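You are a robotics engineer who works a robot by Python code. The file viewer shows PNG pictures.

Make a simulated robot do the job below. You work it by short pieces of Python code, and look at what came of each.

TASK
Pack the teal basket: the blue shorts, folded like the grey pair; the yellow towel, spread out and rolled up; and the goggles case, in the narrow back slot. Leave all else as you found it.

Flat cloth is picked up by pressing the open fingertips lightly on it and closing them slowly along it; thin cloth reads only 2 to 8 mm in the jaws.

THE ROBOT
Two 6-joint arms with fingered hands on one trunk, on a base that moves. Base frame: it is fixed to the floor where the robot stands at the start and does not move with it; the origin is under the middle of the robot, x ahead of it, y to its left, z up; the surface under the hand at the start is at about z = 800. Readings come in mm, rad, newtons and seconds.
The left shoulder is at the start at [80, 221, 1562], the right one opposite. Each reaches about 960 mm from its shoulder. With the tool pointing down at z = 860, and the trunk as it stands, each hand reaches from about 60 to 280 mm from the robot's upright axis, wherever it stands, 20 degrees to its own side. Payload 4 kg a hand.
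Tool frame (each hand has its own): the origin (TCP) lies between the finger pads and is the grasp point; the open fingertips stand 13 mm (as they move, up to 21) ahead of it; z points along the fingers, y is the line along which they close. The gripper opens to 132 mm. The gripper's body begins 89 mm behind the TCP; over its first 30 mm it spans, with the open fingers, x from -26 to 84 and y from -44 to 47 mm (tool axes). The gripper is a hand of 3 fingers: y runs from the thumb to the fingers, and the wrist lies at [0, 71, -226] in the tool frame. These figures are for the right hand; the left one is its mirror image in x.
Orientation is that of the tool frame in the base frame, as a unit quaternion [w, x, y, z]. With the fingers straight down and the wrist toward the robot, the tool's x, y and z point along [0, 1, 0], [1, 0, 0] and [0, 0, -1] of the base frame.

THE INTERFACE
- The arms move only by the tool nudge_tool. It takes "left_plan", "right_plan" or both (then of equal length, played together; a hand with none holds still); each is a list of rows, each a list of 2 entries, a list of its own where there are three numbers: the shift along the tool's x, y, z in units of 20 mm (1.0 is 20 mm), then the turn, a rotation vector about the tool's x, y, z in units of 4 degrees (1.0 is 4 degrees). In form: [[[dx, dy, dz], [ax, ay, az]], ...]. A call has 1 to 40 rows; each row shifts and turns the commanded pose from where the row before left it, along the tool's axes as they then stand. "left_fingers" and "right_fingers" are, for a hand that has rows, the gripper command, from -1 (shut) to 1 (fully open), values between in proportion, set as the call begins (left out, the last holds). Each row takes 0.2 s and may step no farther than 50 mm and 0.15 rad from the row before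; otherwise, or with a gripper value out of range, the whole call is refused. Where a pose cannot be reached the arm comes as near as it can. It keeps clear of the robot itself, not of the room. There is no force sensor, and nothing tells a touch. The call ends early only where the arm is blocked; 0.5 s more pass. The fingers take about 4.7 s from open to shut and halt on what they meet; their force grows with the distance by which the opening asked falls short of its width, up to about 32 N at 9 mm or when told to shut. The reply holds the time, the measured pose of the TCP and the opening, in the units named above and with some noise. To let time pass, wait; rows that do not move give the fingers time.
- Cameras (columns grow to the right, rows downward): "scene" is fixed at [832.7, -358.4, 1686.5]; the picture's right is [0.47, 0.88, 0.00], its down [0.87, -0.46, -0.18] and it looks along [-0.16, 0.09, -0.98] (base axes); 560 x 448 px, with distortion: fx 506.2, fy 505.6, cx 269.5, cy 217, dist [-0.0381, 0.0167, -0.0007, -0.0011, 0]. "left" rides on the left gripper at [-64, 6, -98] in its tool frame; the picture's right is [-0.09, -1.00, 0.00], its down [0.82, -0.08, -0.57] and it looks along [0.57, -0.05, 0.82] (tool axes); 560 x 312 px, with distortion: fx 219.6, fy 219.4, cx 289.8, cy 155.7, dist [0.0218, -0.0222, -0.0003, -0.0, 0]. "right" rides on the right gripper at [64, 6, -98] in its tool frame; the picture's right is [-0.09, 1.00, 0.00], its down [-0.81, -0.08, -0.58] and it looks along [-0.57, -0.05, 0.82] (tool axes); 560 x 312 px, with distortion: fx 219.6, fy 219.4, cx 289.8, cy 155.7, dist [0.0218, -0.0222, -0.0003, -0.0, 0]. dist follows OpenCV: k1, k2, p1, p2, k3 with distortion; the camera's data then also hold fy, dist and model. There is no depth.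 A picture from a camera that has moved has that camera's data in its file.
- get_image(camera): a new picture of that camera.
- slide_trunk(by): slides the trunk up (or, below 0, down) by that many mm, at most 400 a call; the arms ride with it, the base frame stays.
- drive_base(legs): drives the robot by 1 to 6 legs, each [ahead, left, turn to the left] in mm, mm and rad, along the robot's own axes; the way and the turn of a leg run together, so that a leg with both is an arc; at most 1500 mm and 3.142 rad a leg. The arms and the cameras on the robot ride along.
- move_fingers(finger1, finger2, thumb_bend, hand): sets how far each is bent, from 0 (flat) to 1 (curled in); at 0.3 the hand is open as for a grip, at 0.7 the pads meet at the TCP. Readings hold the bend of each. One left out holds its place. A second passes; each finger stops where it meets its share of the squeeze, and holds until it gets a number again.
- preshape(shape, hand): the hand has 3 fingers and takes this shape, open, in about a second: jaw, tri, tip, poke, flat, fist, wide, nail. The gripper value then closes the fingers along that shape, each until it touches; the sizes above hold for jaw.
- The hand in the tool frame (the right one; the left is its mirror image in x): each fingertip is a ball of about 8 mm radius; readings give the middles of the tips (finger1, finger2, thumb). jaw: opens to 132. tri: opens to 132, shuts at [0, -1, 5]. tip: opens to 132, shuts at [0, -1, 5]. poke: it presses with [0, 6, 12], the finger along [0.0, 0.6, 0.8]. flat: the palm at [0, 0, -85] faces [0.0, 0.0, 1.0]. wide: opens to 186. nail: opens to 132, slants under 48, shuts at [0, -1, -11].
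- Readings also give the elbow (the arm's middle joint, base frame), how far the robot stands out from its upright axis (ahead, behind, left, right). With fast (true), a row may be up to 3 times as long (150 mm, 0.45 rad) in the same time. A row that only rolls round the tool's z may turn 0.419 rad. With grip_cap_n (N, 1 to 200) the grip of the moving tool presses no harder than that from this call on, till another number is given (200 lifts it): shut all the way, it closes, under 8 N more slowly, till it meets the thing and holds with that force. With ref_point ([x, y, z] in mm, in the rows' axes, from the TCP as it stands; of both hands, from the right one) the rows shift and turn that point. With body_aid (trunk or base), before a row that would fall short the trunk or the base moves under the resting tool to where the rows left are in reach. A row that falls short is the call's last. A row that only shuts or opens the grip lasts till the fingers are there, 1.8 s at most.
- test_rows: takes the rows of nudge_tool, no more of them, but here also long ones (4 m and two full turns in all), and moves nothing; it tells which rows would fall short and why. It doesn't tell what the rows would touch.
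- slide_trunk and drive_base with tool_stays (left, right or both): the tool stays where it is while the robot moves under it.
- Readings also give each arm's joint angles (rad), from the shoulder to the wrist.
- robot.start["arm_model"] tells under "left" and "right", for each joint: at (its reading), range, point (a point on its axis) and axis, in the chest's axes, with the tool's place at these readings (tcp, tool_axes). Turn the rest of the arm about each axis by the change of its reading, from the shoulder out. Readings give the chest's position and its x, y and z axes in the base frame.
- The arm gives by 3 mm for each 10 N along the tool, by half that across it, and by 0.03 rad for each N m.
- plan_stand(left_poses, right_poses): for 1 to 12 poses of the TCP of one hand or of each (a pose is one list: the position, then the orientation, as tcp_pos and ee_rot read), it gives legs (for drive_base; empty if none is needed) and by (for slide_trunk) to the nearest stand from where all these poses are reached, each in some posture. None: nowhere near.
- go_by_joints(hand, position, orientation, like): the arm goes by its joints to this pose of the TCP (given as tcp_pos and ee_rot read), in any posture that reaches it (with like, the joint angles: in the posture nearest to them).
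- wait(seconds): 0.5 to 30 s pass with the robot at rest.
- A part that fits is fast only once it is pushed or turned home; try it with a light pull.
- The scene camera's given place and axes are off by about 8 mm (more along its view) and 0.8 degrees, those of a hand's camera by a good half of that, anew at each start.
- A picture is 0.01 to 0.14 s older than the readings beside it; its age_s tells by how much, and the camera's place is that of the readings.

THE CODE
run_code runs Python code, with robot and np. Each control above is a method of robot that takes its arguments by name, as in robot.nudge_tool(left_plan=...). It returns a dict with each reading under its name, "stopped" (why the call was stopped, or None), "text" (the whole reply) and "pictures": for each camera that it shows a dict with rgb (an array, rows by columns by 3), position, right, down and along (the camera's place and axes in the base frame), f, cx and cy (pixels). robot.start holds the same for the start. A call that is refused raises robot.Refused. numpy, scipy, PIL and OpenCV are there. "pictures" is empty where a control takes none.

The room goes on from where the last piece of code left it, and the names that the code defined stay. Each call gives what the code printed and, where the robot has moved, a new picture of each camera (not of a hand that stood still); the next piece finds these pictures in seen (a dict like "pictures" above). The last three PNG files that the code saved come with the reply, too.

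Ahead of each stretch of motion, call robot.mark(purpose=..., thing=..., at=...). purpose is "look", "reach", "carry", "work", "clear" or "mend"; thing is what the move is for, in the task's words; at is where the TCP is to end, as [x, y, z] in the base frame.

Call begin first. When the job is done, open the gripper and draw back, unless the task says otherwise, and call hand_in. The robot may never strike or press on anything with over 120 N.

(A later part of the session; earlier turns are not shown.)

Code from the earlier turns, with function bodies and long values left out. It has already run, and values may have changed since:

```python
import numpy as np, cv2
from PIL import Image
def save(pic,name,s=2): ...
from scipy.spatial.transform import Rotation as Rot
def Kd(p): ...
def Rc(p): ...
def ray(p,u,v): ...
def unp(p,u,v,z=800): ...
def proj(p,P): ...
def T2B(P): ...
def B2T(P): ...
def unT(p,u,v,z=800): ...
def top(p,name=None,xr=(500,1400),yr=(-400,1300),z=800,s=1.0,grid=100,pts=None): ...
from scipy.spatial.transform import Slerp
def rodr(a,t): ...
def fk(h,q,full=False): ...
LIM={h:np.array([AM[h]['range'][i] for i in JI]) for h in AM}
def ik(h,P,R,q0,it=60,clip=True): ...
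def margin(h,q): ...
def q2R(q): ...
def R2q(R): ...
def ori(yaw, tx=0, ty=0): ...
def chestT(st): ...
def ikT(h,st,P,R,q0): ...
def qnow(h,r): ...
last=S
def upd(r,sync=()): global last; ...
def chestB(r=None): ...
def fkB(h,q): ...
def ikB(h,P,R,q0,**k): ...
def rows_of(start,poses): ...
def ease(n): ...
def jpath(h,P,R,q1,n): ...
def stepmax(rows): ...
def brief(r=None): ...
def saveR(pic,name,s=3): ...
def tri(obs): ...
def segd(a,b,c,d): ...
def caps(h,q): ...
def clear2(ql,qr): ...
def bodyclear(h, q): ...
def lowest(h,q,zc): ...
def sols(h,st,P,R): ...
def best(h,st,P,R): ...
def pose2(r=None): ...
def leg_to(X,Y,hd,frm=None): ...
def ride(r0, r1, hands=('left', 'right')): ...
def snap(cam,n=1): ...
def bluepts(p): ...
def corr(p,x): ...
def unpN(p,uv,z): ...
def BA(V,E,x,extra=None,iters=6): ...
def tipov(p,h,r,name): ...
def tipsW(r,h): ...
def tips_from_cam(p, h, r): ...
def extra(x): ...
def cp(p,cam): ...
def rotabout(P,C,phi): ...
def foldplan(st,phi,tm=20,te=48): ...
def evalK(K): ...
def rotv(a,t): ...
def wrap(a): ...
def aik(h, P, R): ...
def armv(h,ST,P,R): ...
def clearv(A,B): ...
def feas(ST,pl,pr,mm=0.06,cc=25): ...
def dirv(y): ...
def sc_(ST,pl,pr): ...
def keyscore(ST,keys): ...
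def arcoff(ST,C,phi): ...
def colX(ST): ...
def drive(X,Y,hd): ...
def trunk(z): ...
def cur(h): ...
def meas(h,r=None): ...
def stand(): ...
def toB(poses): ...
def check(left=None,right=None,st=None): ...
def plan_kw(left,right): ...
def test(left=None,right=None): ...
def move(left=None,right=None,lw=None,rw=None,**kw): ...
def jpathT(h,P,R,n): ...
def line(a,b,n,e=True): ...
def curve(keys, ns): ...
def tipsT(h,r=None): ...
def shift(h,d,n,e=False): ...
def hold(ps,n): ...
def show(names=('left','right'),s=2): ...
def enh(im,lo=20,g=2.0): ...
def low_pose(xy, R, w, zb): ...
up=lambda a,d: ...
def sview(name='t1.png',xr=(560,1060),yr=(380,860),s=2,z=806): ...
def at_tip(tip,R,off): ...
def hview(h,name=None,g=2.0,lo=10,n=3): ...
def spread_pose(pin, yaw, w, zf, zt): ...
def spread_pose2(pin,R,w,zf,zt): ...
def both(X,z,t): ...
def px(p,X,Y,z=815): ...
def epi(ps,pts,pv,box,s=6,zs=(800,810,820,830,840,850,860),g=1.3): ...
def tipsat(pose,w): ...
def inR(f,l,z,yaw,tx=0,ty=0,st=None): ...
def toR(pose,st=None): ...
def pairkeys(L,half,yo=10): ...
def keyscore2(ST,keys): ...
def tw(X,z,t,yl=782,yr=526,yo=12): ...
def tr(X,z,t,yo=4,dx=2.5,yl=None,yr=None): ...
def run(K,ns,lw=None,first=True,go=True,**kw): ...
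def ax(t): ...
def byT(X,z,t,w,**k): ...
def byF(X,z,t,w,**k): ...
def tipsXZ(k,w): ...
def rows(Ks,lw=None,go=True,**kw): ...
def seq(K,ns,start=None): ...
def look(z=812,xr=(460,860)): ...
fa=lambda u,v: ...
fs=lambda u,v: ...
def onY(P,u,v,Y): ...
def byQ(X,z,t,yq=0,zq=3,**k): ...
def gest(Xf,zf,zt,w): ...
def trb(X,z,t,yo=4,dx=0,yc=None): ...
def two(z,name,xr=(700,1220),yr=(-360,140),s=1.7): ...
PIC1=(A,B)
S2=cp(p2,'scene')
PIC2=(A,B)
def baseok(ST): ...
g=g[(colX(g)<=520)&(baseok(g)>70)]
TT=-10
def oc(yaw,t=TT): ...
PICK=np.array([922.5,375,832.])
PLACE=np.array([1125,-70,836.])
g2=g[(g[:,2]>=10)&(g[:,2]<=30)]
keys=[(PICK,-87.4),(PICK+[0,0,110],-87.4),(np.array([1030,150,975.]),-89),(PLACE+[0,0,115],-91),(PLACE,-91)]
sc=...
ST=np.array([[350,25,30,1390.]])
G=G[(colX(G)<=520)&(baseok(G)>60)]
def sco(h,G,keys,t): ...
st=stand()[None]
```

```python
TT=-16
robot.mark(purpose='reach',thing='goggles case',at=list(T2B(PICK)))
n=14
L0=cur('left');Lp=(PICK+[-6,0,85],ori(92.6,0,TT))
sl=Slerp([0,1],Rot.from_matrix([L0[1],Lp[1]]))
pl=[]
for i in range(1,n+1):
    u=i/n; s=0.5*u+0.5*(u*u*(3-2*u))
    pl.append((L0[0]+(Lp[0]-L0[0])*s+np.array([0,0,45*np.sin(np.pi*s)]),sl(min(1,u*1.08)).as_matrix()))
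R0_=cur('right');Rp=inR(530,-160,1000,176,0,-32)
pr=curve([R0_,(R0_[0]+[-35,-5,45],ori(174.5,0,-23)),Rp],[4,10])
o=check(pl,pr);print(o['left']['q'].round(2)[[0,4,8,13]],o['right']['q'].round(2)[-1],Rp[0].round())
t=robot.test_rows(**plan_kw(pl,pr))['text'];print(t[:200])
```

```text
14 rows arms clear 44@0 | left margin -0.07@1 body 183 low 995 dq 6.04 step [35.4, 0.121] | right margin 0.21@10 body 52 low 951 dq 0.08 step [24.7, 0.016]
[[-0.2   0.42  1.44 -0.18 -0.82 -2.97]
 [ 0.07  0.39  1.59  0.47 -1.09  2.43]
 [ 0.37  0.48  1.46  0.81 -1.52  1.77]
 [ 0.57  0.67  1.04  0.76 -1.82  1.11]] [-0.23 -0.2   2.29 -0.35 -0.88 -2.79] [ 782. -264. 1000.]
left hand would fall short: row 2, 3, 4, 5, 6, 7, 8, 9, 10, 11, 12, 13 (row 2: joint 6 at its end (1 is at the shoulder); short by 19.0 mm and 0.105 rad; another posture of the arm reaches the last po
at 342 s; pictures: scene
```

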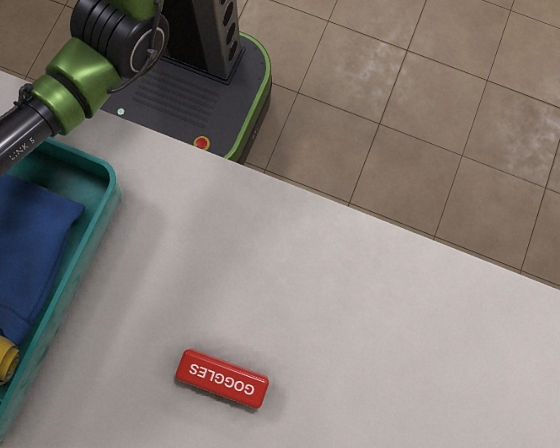

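```python
for t in (-8,-12,-16):
    for P in (PICK,PICK+[0,0,60],PICK+[0,0,130]):
        o=armv('left',st,P,ori(-87.4,0,t)); print(t,P,o['m'].round(2),o['bc'].round(),o['low'].round(),o['q'].round(2))
for S in ((254,-98,0,1390),(254,-98,-30,1390),(270,-98,-40,1390),(300,-75,-30,1390),(325,-50,-25,1390),(350,-25,-25,1390),(350,-25,-15,1390),(375,0,-20,1390)):
    S=np.array([S],float);print(S[0],colX(S).round(),baseok(S).round())
    for P,y in ((PICK,-87.4),(PICK+[0,0,130],-87.4),((1129,-80,955),-91),((1129,-80,836),-91)):
        o=armv('left',S,np.array(P,float),ori(y,0,-14)); print('   ',P,o['m'].round(2),o['bc'].round(),o['low'].round(),o['q'].round(2))
```

```text
-8 [922.5 375.  832. ] [0.42] [277.] [994.] [[ 0.33  0.61  0.93 -0.66 -1.27 -1.68]]
-8 [922.5 375.  892. ] [0.59] [274.] [1040.] [[ 0.33  0.6   1.12 -0.64 -1.42 -1.79]]
-8 [922.5 375.  962. ] [0.44] [282.] [1047.] [[ 0.33  0.62  1.28 -0.63 -1.56 -1.9 ]]
-12 [922.5 375.  832. ] [0.5] [262.] [991.] [[ 0.33  0.55  1.02 -0.64 -1.24 -1.66]]
-12 [922.5 375.  892. ] [0.63] [261.] [1028.] [[ 0.33  0.55  1.2  -0.62 -1.38 -1.77]]
-12 [922.5 375.  962. ] [0.48] [271.] [1036.] [[ 0.33  0.58  1.35 -0.6  -1.53 -1.87]]
-16 [922.5 375.  832. ] [0.58] [248.] [988.] [[ 0.34  0.5   1.09 -0.63 -1.2  -1.64]]
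-16 [922.5 375.  892. ] [0.67] [248.] [1018.] [[ 0.34  0.5   1.26 -0.6  -1.34 -1.74]]
-16 [922.5 375.  962. ] [0.52] [259.] [1026.] [[ 0.34  0.54  1.41 -0.58 -1.49 -1.85]]
[ 254.  -98.    0. 1390.] [284.] [96.]
    [922.5 375.  832. ] [0.53] [256.] [990.] [[ 0.32  0.53  1.04 -0.64 -1.22 -1.64]]
    [922.5 375.  962. ] [0.5] [265.] [1032.] [[ 0.32  0.56  1.37 -0.59 -1.51 -1.86]]
    (1129, -80, 955) [-1.] [331.] [1112.] [[-0.36  1.2   0.21 -0.74 -1.49 -1.05]]
    (1129, -80, 836) [-1.] [315.] [993.] [[-0.36  1.06  0.21 -0.75 -1.4  -0.96]]
[ 254.  -98.  -30. 1390.] [340.] [146.]
    [922.5 375.  832. ] [0.81] [216.] [986.] [[ 1.04  0.33  1.36 -0.54 -1.2  -1.89]]
    [922.5 375.  962. ] [0.5] [238.] [998.] [[ 1.04  0.4   1.64 -0.5  -1.51 -2.06]]
    (1129, -80, 955) [0.13] [349.] [1112.] [[ 0.21  0.95  0.64 -0.74 -1.6  -1.21]]
    (1129, -80, 836) [-1.] [358.] [993.] [[ 0.21  1.    0.21 -0.77 -1.32 -0.95]]
[ 270.  -98.  -40. 1390.] [370.] [126.]
    [922.5 375.  832. ] [0.55] [201.] [980.] [[ 1.32  0.29  1.42 -0.49 -1.17 -1.99]]
    [922.5 375.  962. ] [0.52] [225.] [991.] [[ 1.32  0.36  1.7  -0.45 -1.49 -2.15]]
    (1129, -80, 955) [0.29] [317.] [1076.] [[ 0.42  0.74  1.04 -0.75 -1.72 -1.36]]
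    (1129, -80, 836) [0.09] [329.] [993.] [[ 0.42  0.79  0.6  -0.75 -1.43 -1.09]]
[ 300.  -75.  -30. 1390.] [386.] [117.]
    [922.5 375.  832. ] [0.76] [166.] [967.] [[ 1.05  0.19  1.56 -0.53 -1.25 -1.92]]
    [922.5 375.  962. ] [0.45] [196.] [977.] [[ 1.05  0.27  1.83 -0.5  -1.56 -2.1 ]]
    (1129, -80, 955) [0.26] [310.] [1089.] [[ 0.16  0.78  0.96 -0.75 -1.75 -1.27]]
    (1129, -80, 836) [-0.12] [334.] [993.] [[ 0.16  0.89  0.39 -0.75 -1.41 -0.96]]
[ 325.  -50.  -25. 1390.] [403.] [101.]
    [922.5 375.  832. ] [0.71] [136.] [960.] [[ 0.89  0.11  1.66 -0.55 -1.3  -1.87]]
    [922.5 375.  962. ] [0.39] [169.] [969.] [[ 0.89  0.2   1.93 -0.53 -1.61 -2.06]]
    (1129, -80, 955) [0.23] [302.] [1096.] [[ 0.    0.8   0.92 -0.75 -1.78 -1.21]]
    (1129, -80, 836) [-1.] [338.] [993.] [[ 0.    0.98  0.21 -0.74 -1.39 -0.85]]
[ 350.  -25.  -25. 1390.] [428.] [89.]
    [922.5 375.  832. ] [0.68] [104.] [954.] [[ 0.86  0.02  1.76 -0.56 -1.33 -1.86]]
    [922.5 375.  962. ] [0.36] [140.] [961.] [[ 0.86  0.12  2.04 -0.55 -1.65 -2.05]]
    (1129, -80, 955) [0.17] [288.] [1083.] [[-0.05  0.76  1.   -0.75 -1.84 -1.2 ]]
    (1129, -80, 836) [0.] [305.] [993.] [[-0.05  0.83  0.51 -0.72 -1.53 -0.92]]
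[ 350.  -25.  -15. 1390.] [410.] [60.]
    [922.5 375.  832. ] [0.64] [118.] [957.] [[ 0.6   0.07  1.7  -0.6  -1.37 -1.78]]
    [922.5 375.  962. ] [0.33] [151.] [965.] [[ 0.6   0.17  1.98 -0.59 -1.68 -1.98]]
    (1129, -80, 955) [0.14] [309.] [1112.] [[-0.24  0.94  0.65 -0.73 -1.73 -1.07]]
    (1129, -80, 836) [-1.] [319.] [993.] [[-0.24  1.    0.21 -0.73 -1.44 -0.82]]
[ 375.    0.  -20. 1390.] [444.] [61.]
    [922.5 375.  832. ] [0.63] [79.] [952.] [[ 0.69 -0.04  1.83 -0.6  -1.38 -1.79]]
    [922.5 375.  962. ] [0.31] [116.] [956.] [[ 0.69  0.06  2.11 -0.59 -1.7  -2.  ]]
    (1129, -80, 955) [0.15] [284.] [1095.] [[-0.2   0.8   0.93 -0.75 -1.86 -1.13]]
    (1129, -80, 836) [-1.] [320.] [993.] [[-0.2   0.98  0.21 -0.71 -1.46 -0.77]]
at 342 s; pictures: none, as the robot has not moved
```

```python
G=np.array(np.meshgrid(np.arange(250,476,12.5),np.arange(-150,151,12.5),np.arange(-55,1,5),[1340,1390],indexing='ij')).reshape(4,-1).T.astype(float)
G=G[(colX(G)<=520)&(baseok(G)>75)]
for ys in (-50,-80):
    s2=sco('left',G,[((1129,ys,836),-91),((1129,ys,945),-91)],-16)
    for ch in (1390,1340):
        d0=np.hypot(G[:,0]-254,G[:,1]+98)+np.abs(G[:,2])*3
        for thr in (60,80):
            ok=(s2>thr)&(G[:,3]==ch)
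            if ok.any(): i=np.where(ok)[0][np.argmin(d0[ok])];print(ys,ch,thr,G[i],s2[i].round(),baseok(G[i:i+1]).round())
n=14
L0=cur('left');Lp=(PICK+[-8,0,85],ori(-87.4,0,TT))
sl=Slerp([0,1],Rot.from_matrix([L0[1],Lp[1]]))
pl=[]
for i in range(1,n+1):
    u=i/n; s=0.5*u+0.5*(u*u*(3-2*u))
    pl.append((L0[0]+(Lp[0]-L0[0])*s+np.array([0,0,45*np.sin(np.pi*s)]),sl(min(1,u*1.08)).as_matrix()))
o=check(pl,pr);print(o['left']['q'].round(2)[[0,4,8,13]])
print([int(tipsat(p,110)[:,2].min()-8) for p in pl])
t=robot.test_rows(**plan_kw(pl,pr))['text'];print(t[:100])
```

```text
-50 1390 60 [ 300. -100.  -30. 1390.] 65.0 [105.]
-50 1390 80 [ 275. -100.  -40. 1390.] 85.0 [121.]
-50 1340 60 [ 275. -100.  -30. 1340.] 68.0 [126.]
-50 1340 80 [ 262.5 -100.   -35.  1340. ] 80.0 [135.]
-80 1390 60 [ 275. -100.  -40. 1390.] 64.0 [121.]
-80 1390 80 [ 312.5 -112.5  -30.  1390. ] 82.0 [88.]
-80 1340 60 [ 262.5 -112.5  -35.  1340. ] 67.0 [128.]
-80 1340 80 [ 262.5 -137.5  -35.  1340. ] 85.0 [114.]
14 rows arms clear 27@0 | left margin 0.40@0 body 183 low 998 dq 0.13 step [35.4, 0.121] | right margin 0.21@10 body 52 low 951 dq 0.08 step [24.7, 0.016]
[[-0.24  0.43  1.42 -0.43 -0.88 -2.61]
 [-0.1   0.4   1.57 -0.55 -1.15 -2.3 ]
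 [ 0.13  0.41  1.58 -0.58 -1.33 -2.07]
 [ 0.35  0.49  1.36 -0.59 -1.4  -1.79]]
[905, 912, 920, 928, 935, 940, 942, 941, 936, 930, 922, 915, 908, 902]
every row is in reach
left fingertips at the last pose, as now bent (base frame): [[833.0, -486.0, 9
at 342 s; pictures: scene
```

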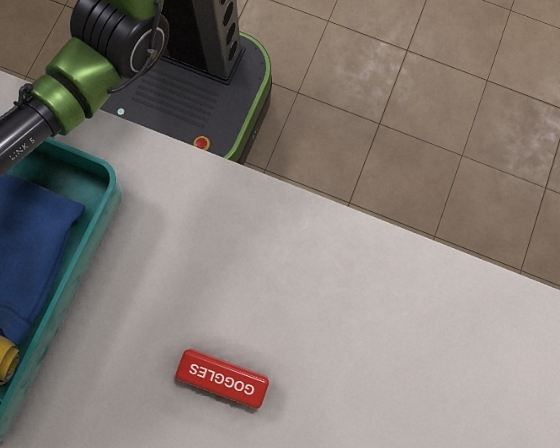

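```python
Image.fromarray(np.hstack([enh(top(P,None,xr=(400,1350),yr=(-1000,-150),s=0.9,z=800,grid=100),10,1.1) for P in (PIC1[0],PIC2[0])])).save('r.png')
st0=robot.start['pictures']
Image.fromarray(np.vstack([st0['left']['rgb'],st0['right']['rgb']])).save('st.png')
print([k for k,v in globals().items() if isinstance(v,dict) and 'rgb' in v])
```

```text
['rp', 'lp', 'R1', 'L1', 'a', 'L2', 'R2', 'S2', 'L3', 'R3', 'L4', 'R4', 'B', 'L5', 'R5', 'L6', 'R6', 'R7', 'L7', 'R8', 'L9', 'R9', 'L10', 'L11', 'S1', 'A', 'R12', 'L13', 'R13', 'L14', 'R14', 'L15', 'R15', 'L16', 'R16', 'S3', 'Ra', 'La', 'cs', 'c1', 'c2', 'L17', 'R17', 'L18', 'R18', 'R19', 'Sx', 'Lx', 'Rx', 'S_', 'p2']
at 342 s; pictures: r.png, st.png
```

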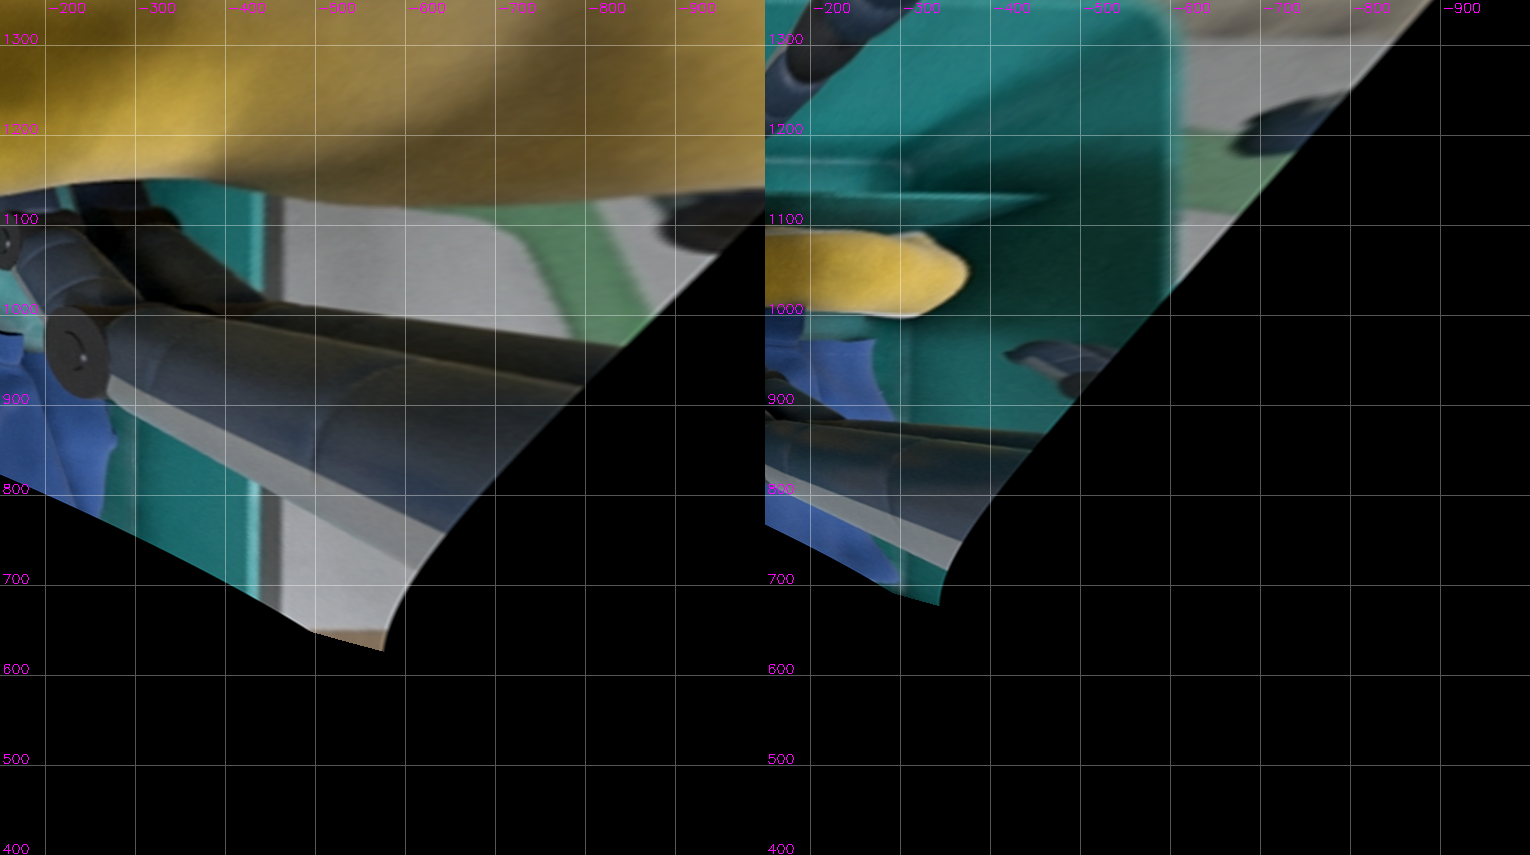

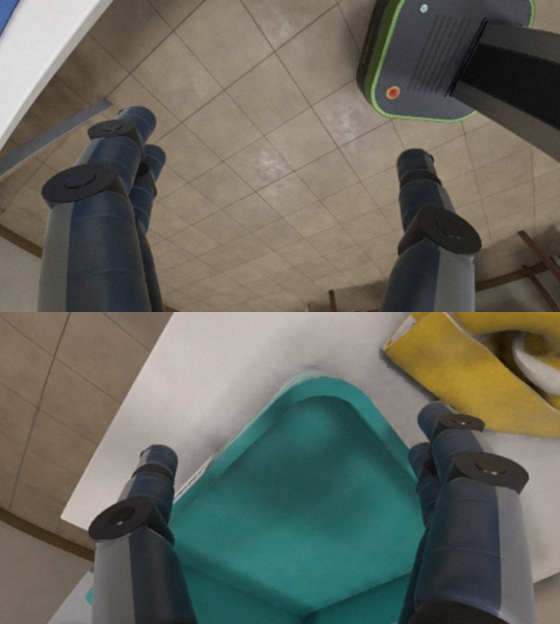

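```python
move(pl,pr,lw=132);brief()
r=upd(robot.preshape(shape='wide',hand='left'));print(last['left_gripper_width'],last['left_fingertips'],last['left_bend'],last['left_shape'])
hview('left','hl.png',1.05,3)
sview('t1.png',xr=(780,1060),yr=(200,560),s=2.5,z=846)
```

```text
t 346.3 stopped None base [87.3, -257.7, -0.886] T [ 255.  -98. 1390.]
left T [914.9 374.7 919.3] cmd-err [ 0.4 -0.3  2.3] 0.4 w 131.7 q [ 0.34  0.49  1.36 -0.58 -1.4  -1.79]
right T [ 784.3 -265.8 1001.5] cmd-err [ 2.5 -1.3  1.5] 0.6 w 79.0 q [-0.22 -0.2   2.3  -0.33 -0.88 -2.8 ]
183.3 [[-11.3, 100.9, -12.4], [11.9, 101.8, -12.2], [-0.4, -100.5, -13.7]] [0.04, 0.03, 0.24] wide
at 347 s; pictures: scene, right, left, hl.png, t1.png
```

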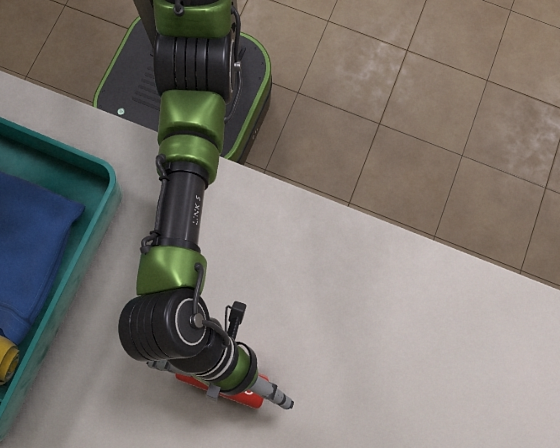

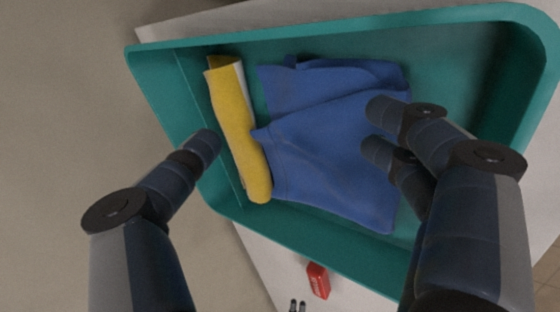

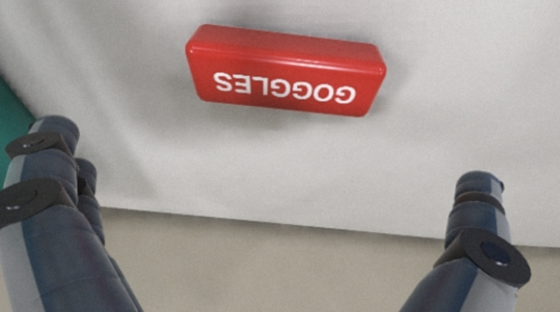

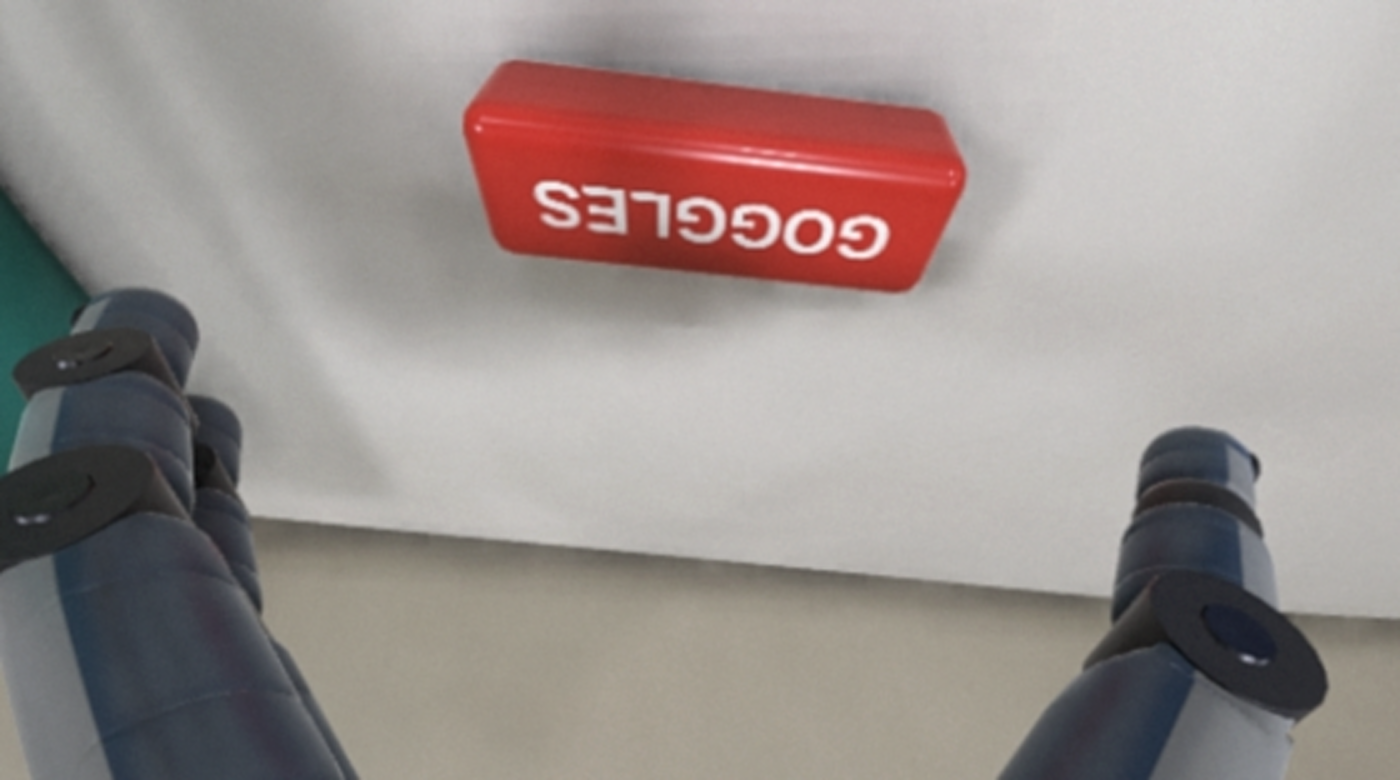

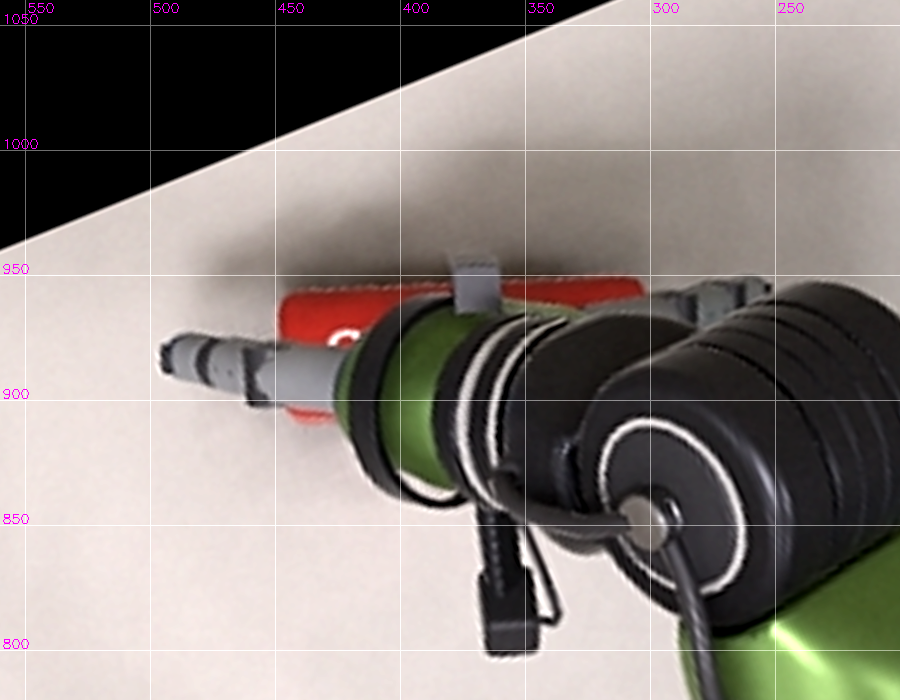

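```python
a=snap('left',4);A=cp(a,'left')
best=[]
for z in np.arange(832,856,1.):
    i1=top(A,None,xr=(905,940),yr=(310,440),s=2,z=z,grid=0)[...,1].astype(float);i2=top(S2,None,xr=(905,940),yr=(310,440),s=2,z=z,grid=0)[...,1].astype(float)
    i1=cv2.GaussianBlur(i1,(0,0),1.5)
    best.append((np.corrcoef(i1.ravel(),i2.ravel())[0,1].round(3),z))
print(sorted(best)[-4:]);zt=max(best)[1]
Image.fromarray(np.hstack([enh(top(P,None,xr=(860,990),yr=(270,480),s=4,z=z,grid=10),10,1.1) for P,z in ((A,zt-3),(A,804))])).save('g.png')
```

```text
[(np.float64(0.816), np.float64(847.0)), (np.float64(0.841), np.float64(844.0)), (np.float64(0.893), np.float64(846.0)), (np.float64(0.901), np.float64(845.0))]
at 347 s; pictures: g.png
```

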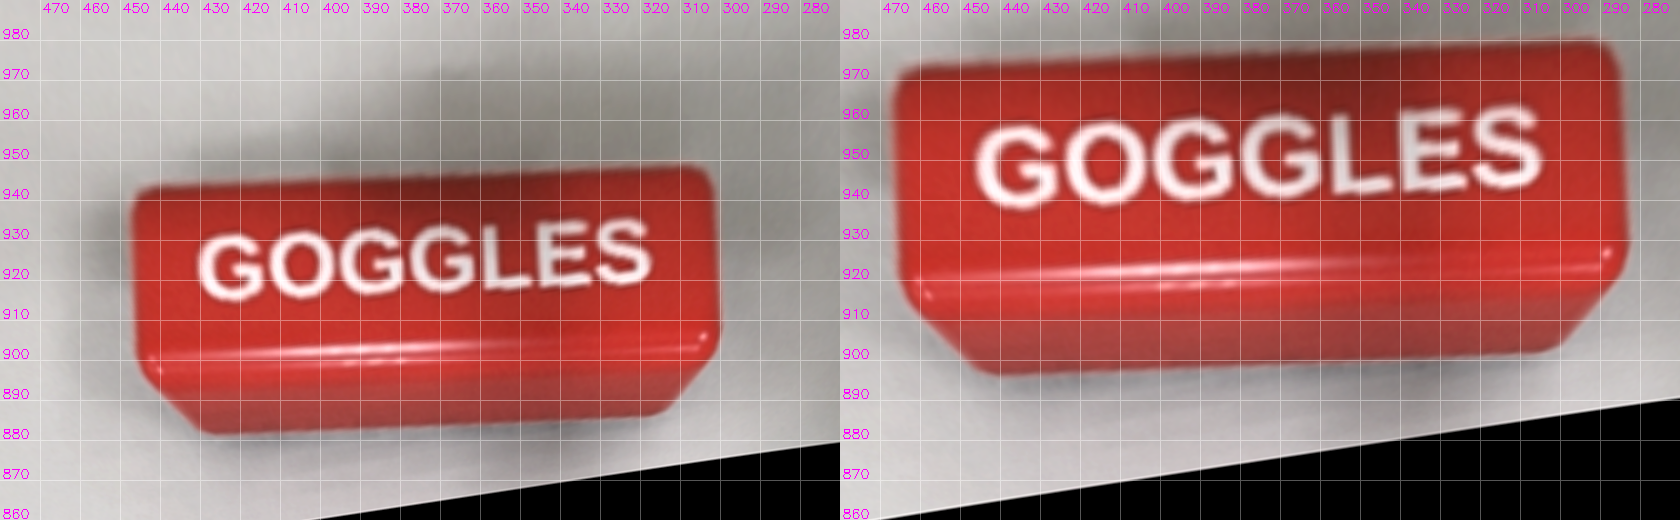

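```python
GP=(np.array([922.3,374.3,827.]),ori(-87.7,0,TT))
pl=line(cur('left'),GP,6)
check(pl,None);t=robot.test_rows(**plan_kw(pl,None))['text'];print(t[:25])
move(pl,None);brief()
move(hold([cur('left')],0) if False else [cur('left')]*7,None,lw=60,grip_cap_n=12);brief();print(last['left_fingertips'],last['left_bend'])
hview('left','hl.png',1.05,2)
```

```text
6 rows arms clear 300@5 | left margin 0.56@5 body 242 low 982 dq 0.06 step [18.4, 0.001]
every row is in reach
lef
t 348.8 stopped None base [87.3, -257.7, -0.886] T [ 254.  -98. 1390.]
left T [924.5 373.4 831.5] cmd-err [ 2.2 -0.9  4.5] 1.0 w 183.3 q [ 0.34  0.5   1.09 -0.62 -1.18 -1.64]
right T [ 783.8 -266.  1001.7] cmd-err [ 2.  -1.5  1.7] 0.6 w 79.0 q [-0.22 -0.2   2.3  -0.33 -0.88 -2.8 ]
t 353.2 stopped None base [87.3, -257.7, -0.886] T [ 255.  -98. 1390.]
left T [924.7 374.3 829.2] cmd-err [2.4 0.  2.2] 0.8 w 84.5 q [ 0.34  0.51  1.08 -0.63 -1.18 -1.63]
right T [ 784.2 -265.7 1001.6] cmd-err [ 2.4 -1.3  1.6] 0.6 w 79.0 q [-0.22 -0.2   2.3  -0.33 -0.88 -2.8 ]
[[-12.0, 49.9, 4.7], [12.2, 50.8, 5.0], [-0.4, -50.9, 3.8]] [0.44, 0.44, 0.44]
at 353 s; pictures: scene, left, hl.png
```

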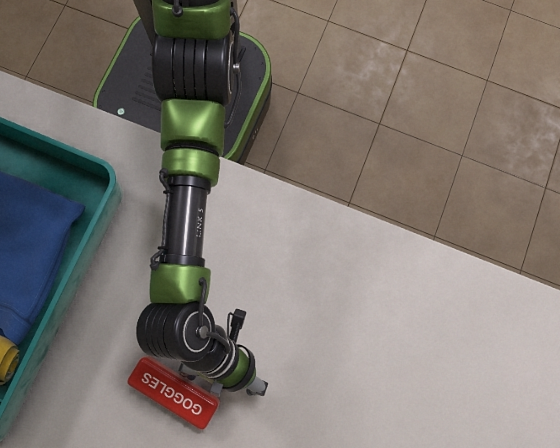

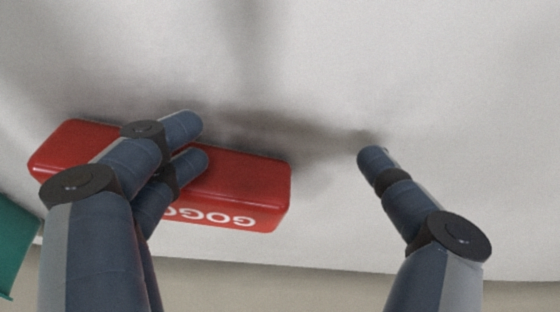

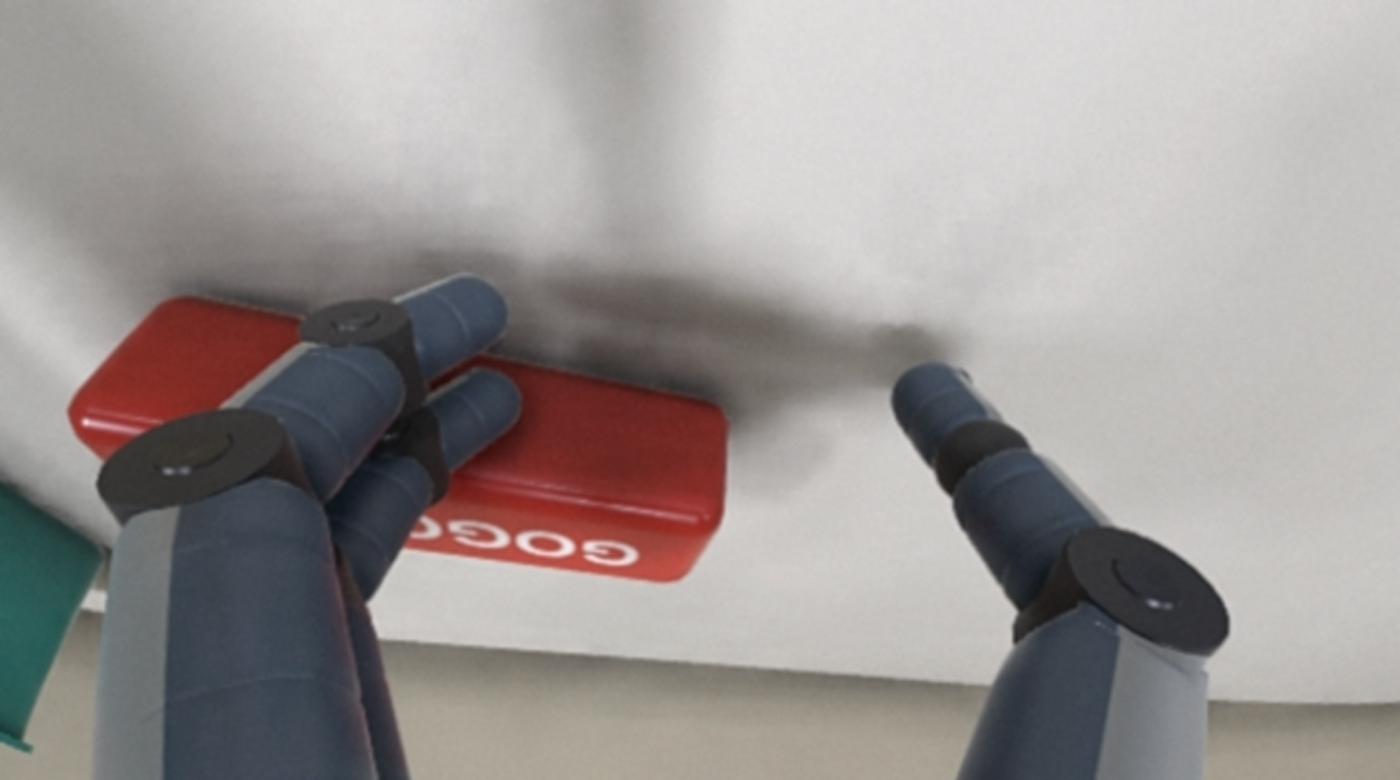

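```python
Awide=a
a=snap('left',4);A=cp(a,'left');S3=cp(snap('scene',3),'scene')
Image.fromarray(np.hstack([enh(top(P,None,xr=(880,1060),yr=(200,460),s=3,z=z,grid=20),10,1.3) for P,z in ((S3,844),(A,844))])).save('g.png')
Image.fromarray(cv2.resize(enh(Awide['rgb'][90:312],5,1.6),None,fx=3,fy=3,interpolation=cv2.INTER_CUBIC)).save('w.png')
Image.fromarray(cv2.resize(enh(a['rgb'][90:312],5,1.6),None,fx=3,fy=3,interpolation=cv2.INTER_CUBIC)).save('w2.png')
```

```text
at 353 s; pictures: g.png, w.png, w2.png
```

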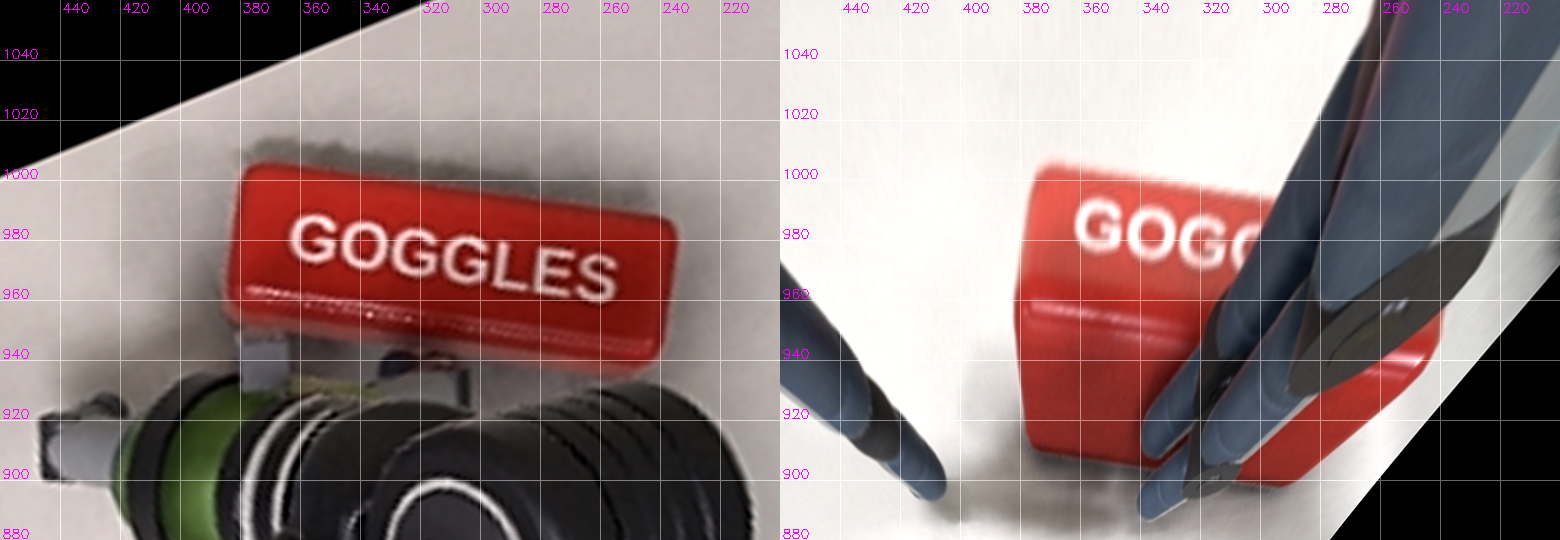

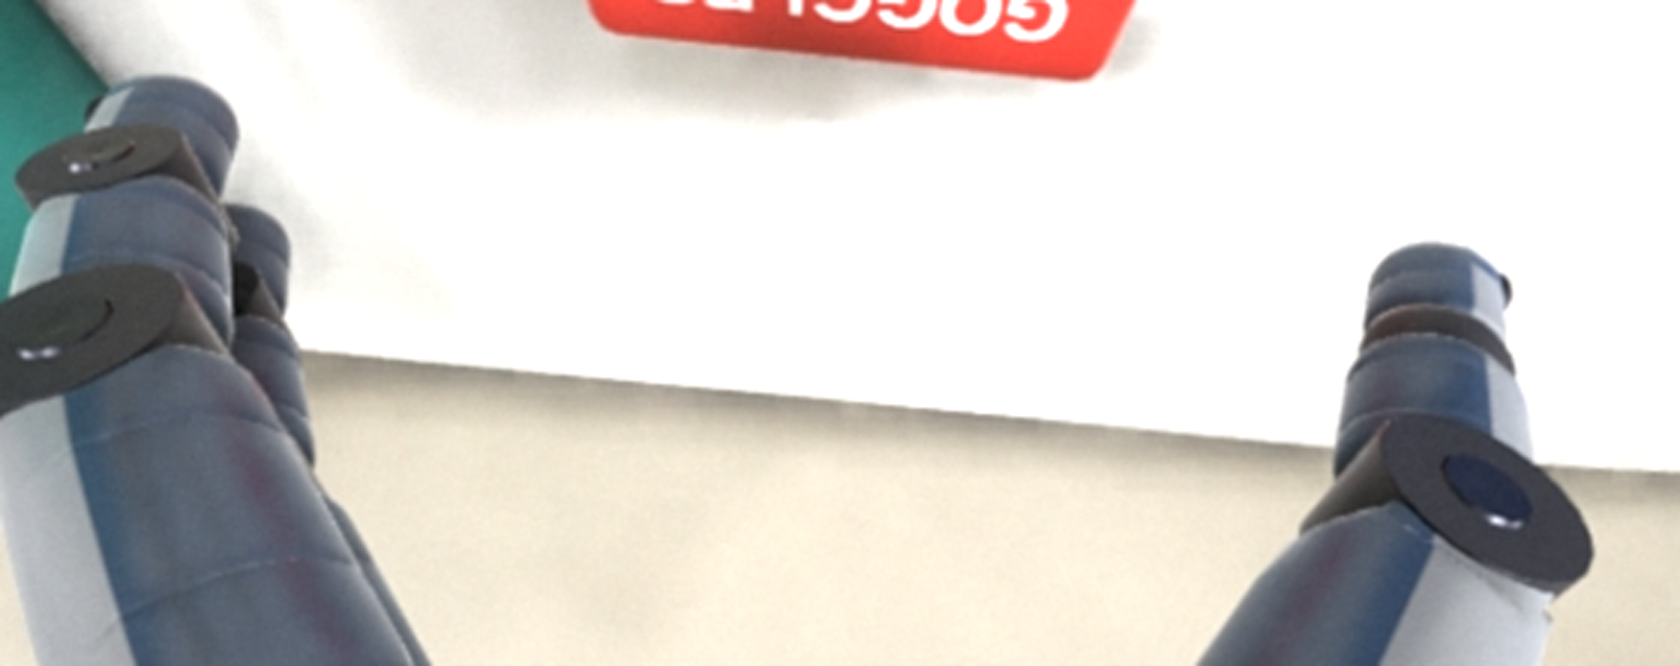

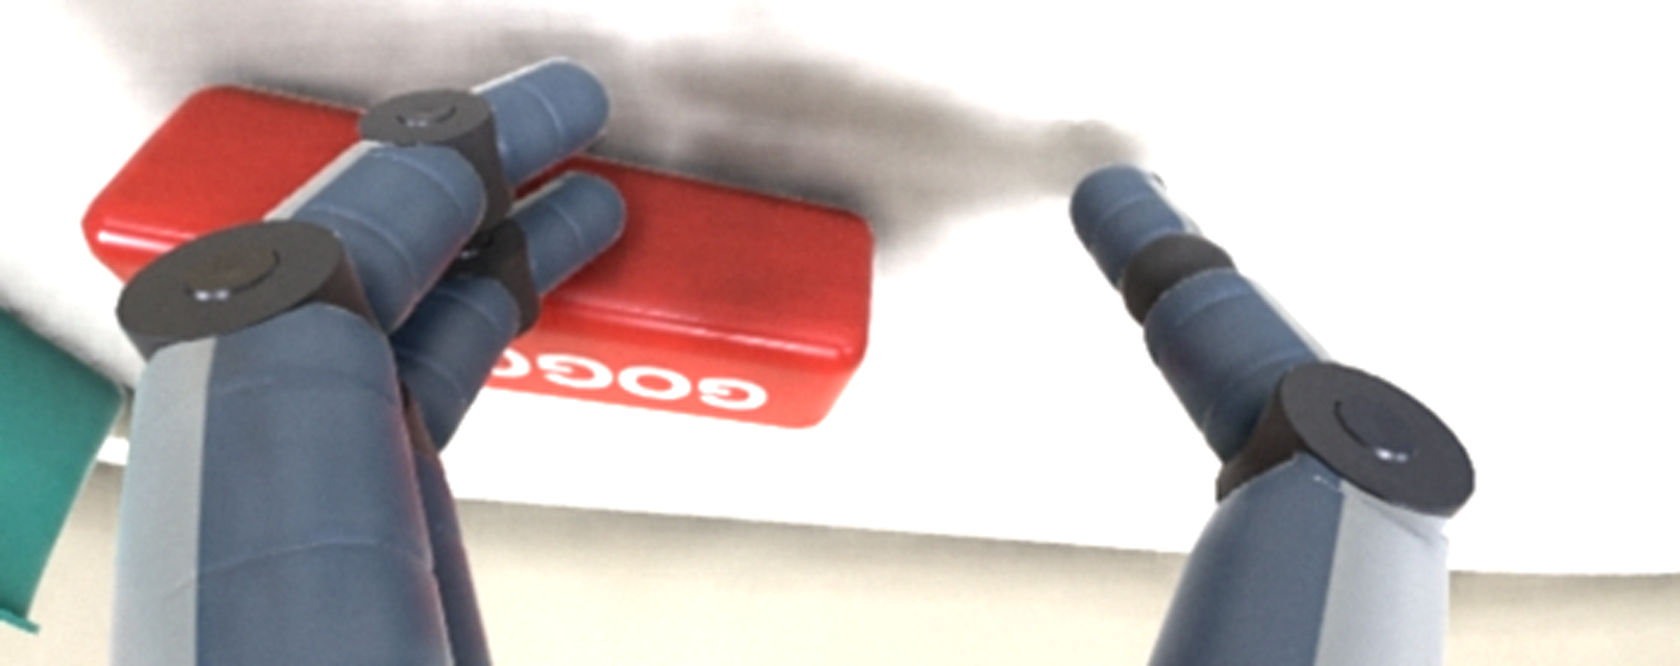

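```python
camp=np.array([-64,6,-98.]);rt=np.array([-0.09,-1.0,0.0]);dn=np.array([0.82,-0.08,-0.57]);al=np.array([0.57,-0.05,0.82])
def tooly(u,v,x):
    xn=(u-289.8)/219.6;yn=(v-155.7)/219.4
    for _ in range(3):
        r2=xn*xn+yn*yn if _==0 else xu*xu+yu*yu; f=1+0.0218*r2-0.0222*r2*r2; xu,yu=xn/f,yn/f
    d=al+xu*rt+yu*dn; return (camp+d*(x-camp[0])/d[0]).round(1)
f=lambda u,v:((u-1)/3,(v-1)/3+90)
for nm,pts in (('wide',dict(tip=((170,130),-12),dist=((95,157),-21.5),mid=((55,325),-23),ttip=((1435,292),0),tmid=((1487,492),-11.5))),('84',dict(tip=((560,103),-12),dist=((428,112),-21.5),mid=((232,275),-23),ttip=((1115,208),0),tmid=((1378,425),-11.5)))):
    for k,(uv,x) in pts.items(): print(nm,k,tooly(*f(*uv),x))
print(robot.start.keys())
print(robot.start['text'][:3000])
```

```text
wide tip [-12.   97.9 -19.3]
wide dist [-21.5  84.1 -39.8]
wide mid [-23.   64.3 -63.7]
wide ttip [  0.  -90.1 -20.4]
wide tmid [-11.5 -57.1 -63.2]
84 tip [-12.   51.3  -3.1]
84 dist [-21.5  57.  -25.4]
84 mid [-23.   55.5 -57. ]
84 ttip [  0.  -43.1  -3.4]
84 tmid [-11.5 -50.7 -56.1]
dict_keys(['stopped', 'text', 't', 'left_tcp_pos', 'left_ee_rot', 'left_gripper_width', 'left_shape', 'left_bend', 'left_fingertips', 'left_joint angles', 'left_elbow', 'right_tcp_pos', 'right_ee_rot', 'right_gripper_width', 'right_shape', 'right_bend', 'right_fingertips', 'right_joint angles', 'right_elbow', 'trunk travel left (down, up)', 'robot x, y, heading', 'stands out', 'chest position', 'chest axes', 'pictures', 'arm_model'])
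t: 0.0
left_tcp_pos: [567.2, -39.1, 985.7]
left_ee_rot: [-0.001, 0.707, 0.707, 0.001]
left_gripper_width: 131.9
left_shape: jaw
left_bend: [0.3, 0.3, 0.3]
left_fingertips: [[-11.6, 74.3, 4.9], [11.7, 74.3, 4.4], [-0.1, -74.9, 3.7]]
left_joint angles: [-0.436, 0.744, 0.0, 0.648, 0.305, -2.019, 0.48]
left_elbow: [335.0, 102.0, 1312.0]
right_tcp_pos: [471.8, -490.8, 923.9]
right_ee_rot: [-0.001, 0.707, 0.707, 0.001]
right_gripper_width: 131.9
right_shape: jaw
right_bend: [0.3, 0.3, 0.3]
right_fingertips: [[12.1, 74.0, 5.8], [-12.1, 74.4, 5.2], [0.0, -74.9, 3.6]]
right_joint angles: [0.529, 0.457, 0.0, 0.956, -0.367, -2.012, -0.585]
right_elbow: [253.0, -322.0, 1243.0]
trunk travel left (down, up): [-815.0, 25.0]
robot x, y, heading: [-0.9, 1.6, -0.004]
stands out: [700.0, 290.0, 310.0, 540.0]
chest position: [4.8, -2.3, 1562.0]
chest axes: [[1.0, 0.0, -0.0031], [0.0, 1.0, 0.0015], [0.0031, -0.0015, 1.0]]
at 353 s; pictures: none, as the robot has not moved
```

```python
Image.fromarray(enh(top(S3,None,xr=(920,1030),yr=(220,400),s=6,z=843,grid=10),10,1.3)).save('g.png')
PICK=np.array([972,309,834.]);st=stand()[None]
for t in (0,-4,-8,-12):
    for P in (PICK,PICK+[0,0,60],PICK+[0,0,120]):
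        o=armv('left',st,P,ori(-97.7,0,t)); print(t,P,o['m'].round(2),o['q'].round(2))
G=np.array(np.meshgrid(np.arange(250,476,12.5),np.arange(-150,151,12.5),np.arange(-60,1,5),[1340,1390],indexing='ij')).reshape(4,-1).T.astype(float)
G=G[(colX(G)<=520)&(baseok(G)>70)]
for t in (-4,-8,-12):
    s2=sco('left',G,[((1129,-55,838),-91),((1129,-55,945),-91)],t)
    for ch in (1390,1340):
        d0=np.hypot(G[:,0]-254,G[:,1]+98)+np.abs(G[:,2])*3
        for thr in (45,65):
            ok=(s2>thr)&(G[:,3]==ch)
            if ok.any(): i=np.where(ok)[0][np.argmin(d0[ok])];print(t,ch,thr,G[i],s2[i].round(),baseok(G[i:i+1]).round())
```

```text
0 [972. 309. 834.] [-0.1] [[ 0.19  0.89  0.41 -0.73 -1.17 -1.64]]
0 [972. 309. 894.] [0.27] [[ 0.19  0.79  0.78 -0.67 -1.38 -1.82]]
0 [972. 309. 954.] [0.45] [[ 0.19  0.79  0.97 -0.66 -1.52 -1.93]]
-4 [972. 309. 834.] [0.13] [[ 0.2   0.77  0.64 -0.7  -1.19 -1.68]]
-4 [972. 309. 894.] [0.39] [[ 0.2   0.72  0.91 -0.66 -1.36 -1.82]]
-4 [972. 309. 954.] [0.51] [[ 0.2   0.73  1.07 -0.65 -1.49 -1.92]]
-8 [972. 309. 834.] [0.27] [[ 0.2   0.69  0.78 -0.69 -1.18 -1.67]]
-8 [972. 309. 894.] [0.49] [[ 0.2   0.66  1.01 -0.65 -1.34 -1.8 ]]
-8 [972. 309. 954.] [0.54] [[ 0.2   0.68  1.15 -0.63 -1.47 -1.9 ]]
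-12 [972. 309. 834.] [0.38] [[ 0.21  0.63  0.89 -0.68 -1.16 -1.66]]
-12 [972. 309. 894.] [0.58] [[ 0.21  0.61  1.09 -0.64 -1.3  -1.78]]
-12 [972. 309. 954.] [0.57] [[ 0.21  0.63  1.23 -0.62 -1.43 -1.88]]
-4 1390 45 [ 300.  -112.5  -40.  1390. ] 46.0 [94.]
-4 1390 65 [ 275. -100.  -55. 1390.] 66.0 [92.]
-4 1340 45 [ 262.5 -112.5  -45.  1340. ] 46.0 [114.]
-4 1340 65 [ 250. -125.  -55. 1340.] 66.0 [86.]
-8 1390 45 [ 275. -100.  -45. 1390.] 48.0 [114.]
-8 1390 65 [ 300. -100.  -40. 1390.] 66.0 [102.]
-8 1340 45 [ 312.5 -112.5  -25.  1340. ] 51.0 [86.]
-8 1340 65 [ 250. -100.  -50. 1340.] 67.0 [121.]
-12 1390 45 [ 275. -100.  -40. 1390.] 48.0 [121.]
-12 1390 65 [ 312.5 -112.5  -30.  1390. ] 72.0 [88.]
-12 1340 45 [ 300. -100.  -25. 1340.] 45.0 [102.]
-12 1340 65 [ 275. -100.  -35. 1340.] 67.0 [125.]
at 353 s; pictures: g.png
```

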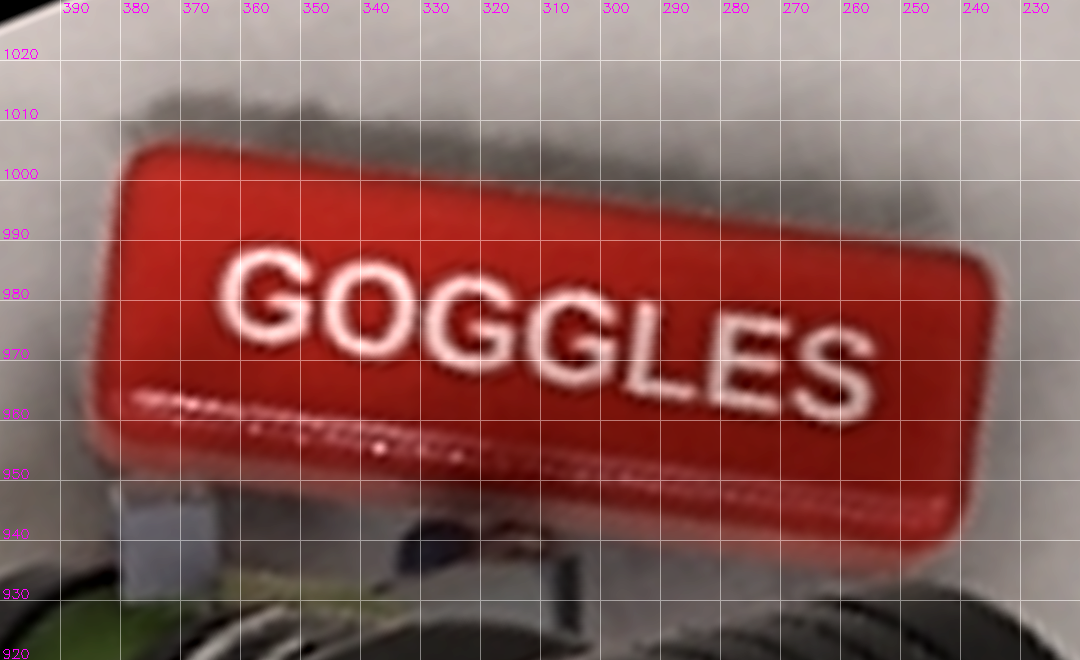

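```python
TT=-8
robot.mark(purpose='mend',thing='goggles case',at=list(T2B(np.array([973,309,834.]))))
GP=(np.array([971.3,309.3,832.]),ori(-97.9,0,TT))
c0=cur('left')
K=[c0,(c0[0]+[-9,0,22],ori(-88,0,-16)),(c0[0]+[-6,-6,62],ori(-90,0,-14)),(GP[0]+[-20,18,64],ori(-96,0,-10)),(GP[0]+[-1,0,48],GP[1])]
pl=curve(K,[2,2,4,4])
check(pl,None);t=robot.test_rows(**plan_kw(pl,None))['text'];print(t[:25])
wv=lambda w:w*66/93
move(pl,None,lw=wv(170));brief();print(last['left_fingertips'],last['left_bend'],last['left_shape'])
a=snap('left',3);A=cp(a,'left')
Image.fromarray(enh(top(A,None,xr=(900,1040),yr=(190,430),s=5,z=844,grid=10),10,1.1)).save('g.png')
```

```text
12 rows arms clear 277@11 | left margin 0.46@11 body 237 low 991 dq 0.06 step [22.8, 0.031]
every row is in reach
lef
t 356.0 stopped None base [87.3, -257.7, -0.886] T [ 255.  -98. 1390.]
left T [971.8 309.1 882.6] cmd-err [ 1.5 -0.2  2.6] 0.4 w 168.9 q [ 0.2   0.66  0.98 -0.65 -1.31 -1.78]
right T [ 784.4 -265.9 1001.5] cmd-err [ 2.6 -1.4  1.5] 0.6 w 79.0 q [-0.22 -0.2   2.3  -0.33 -0.88 -2.8 ]
[[-12.4, 92.5, -6.5], [11.6, 92.5, -7.1], [0.5, -93.9, -8.0]] [0.12, 0.12, 0.31] wide
at 356 s; pictures: scene, left, g.png
```

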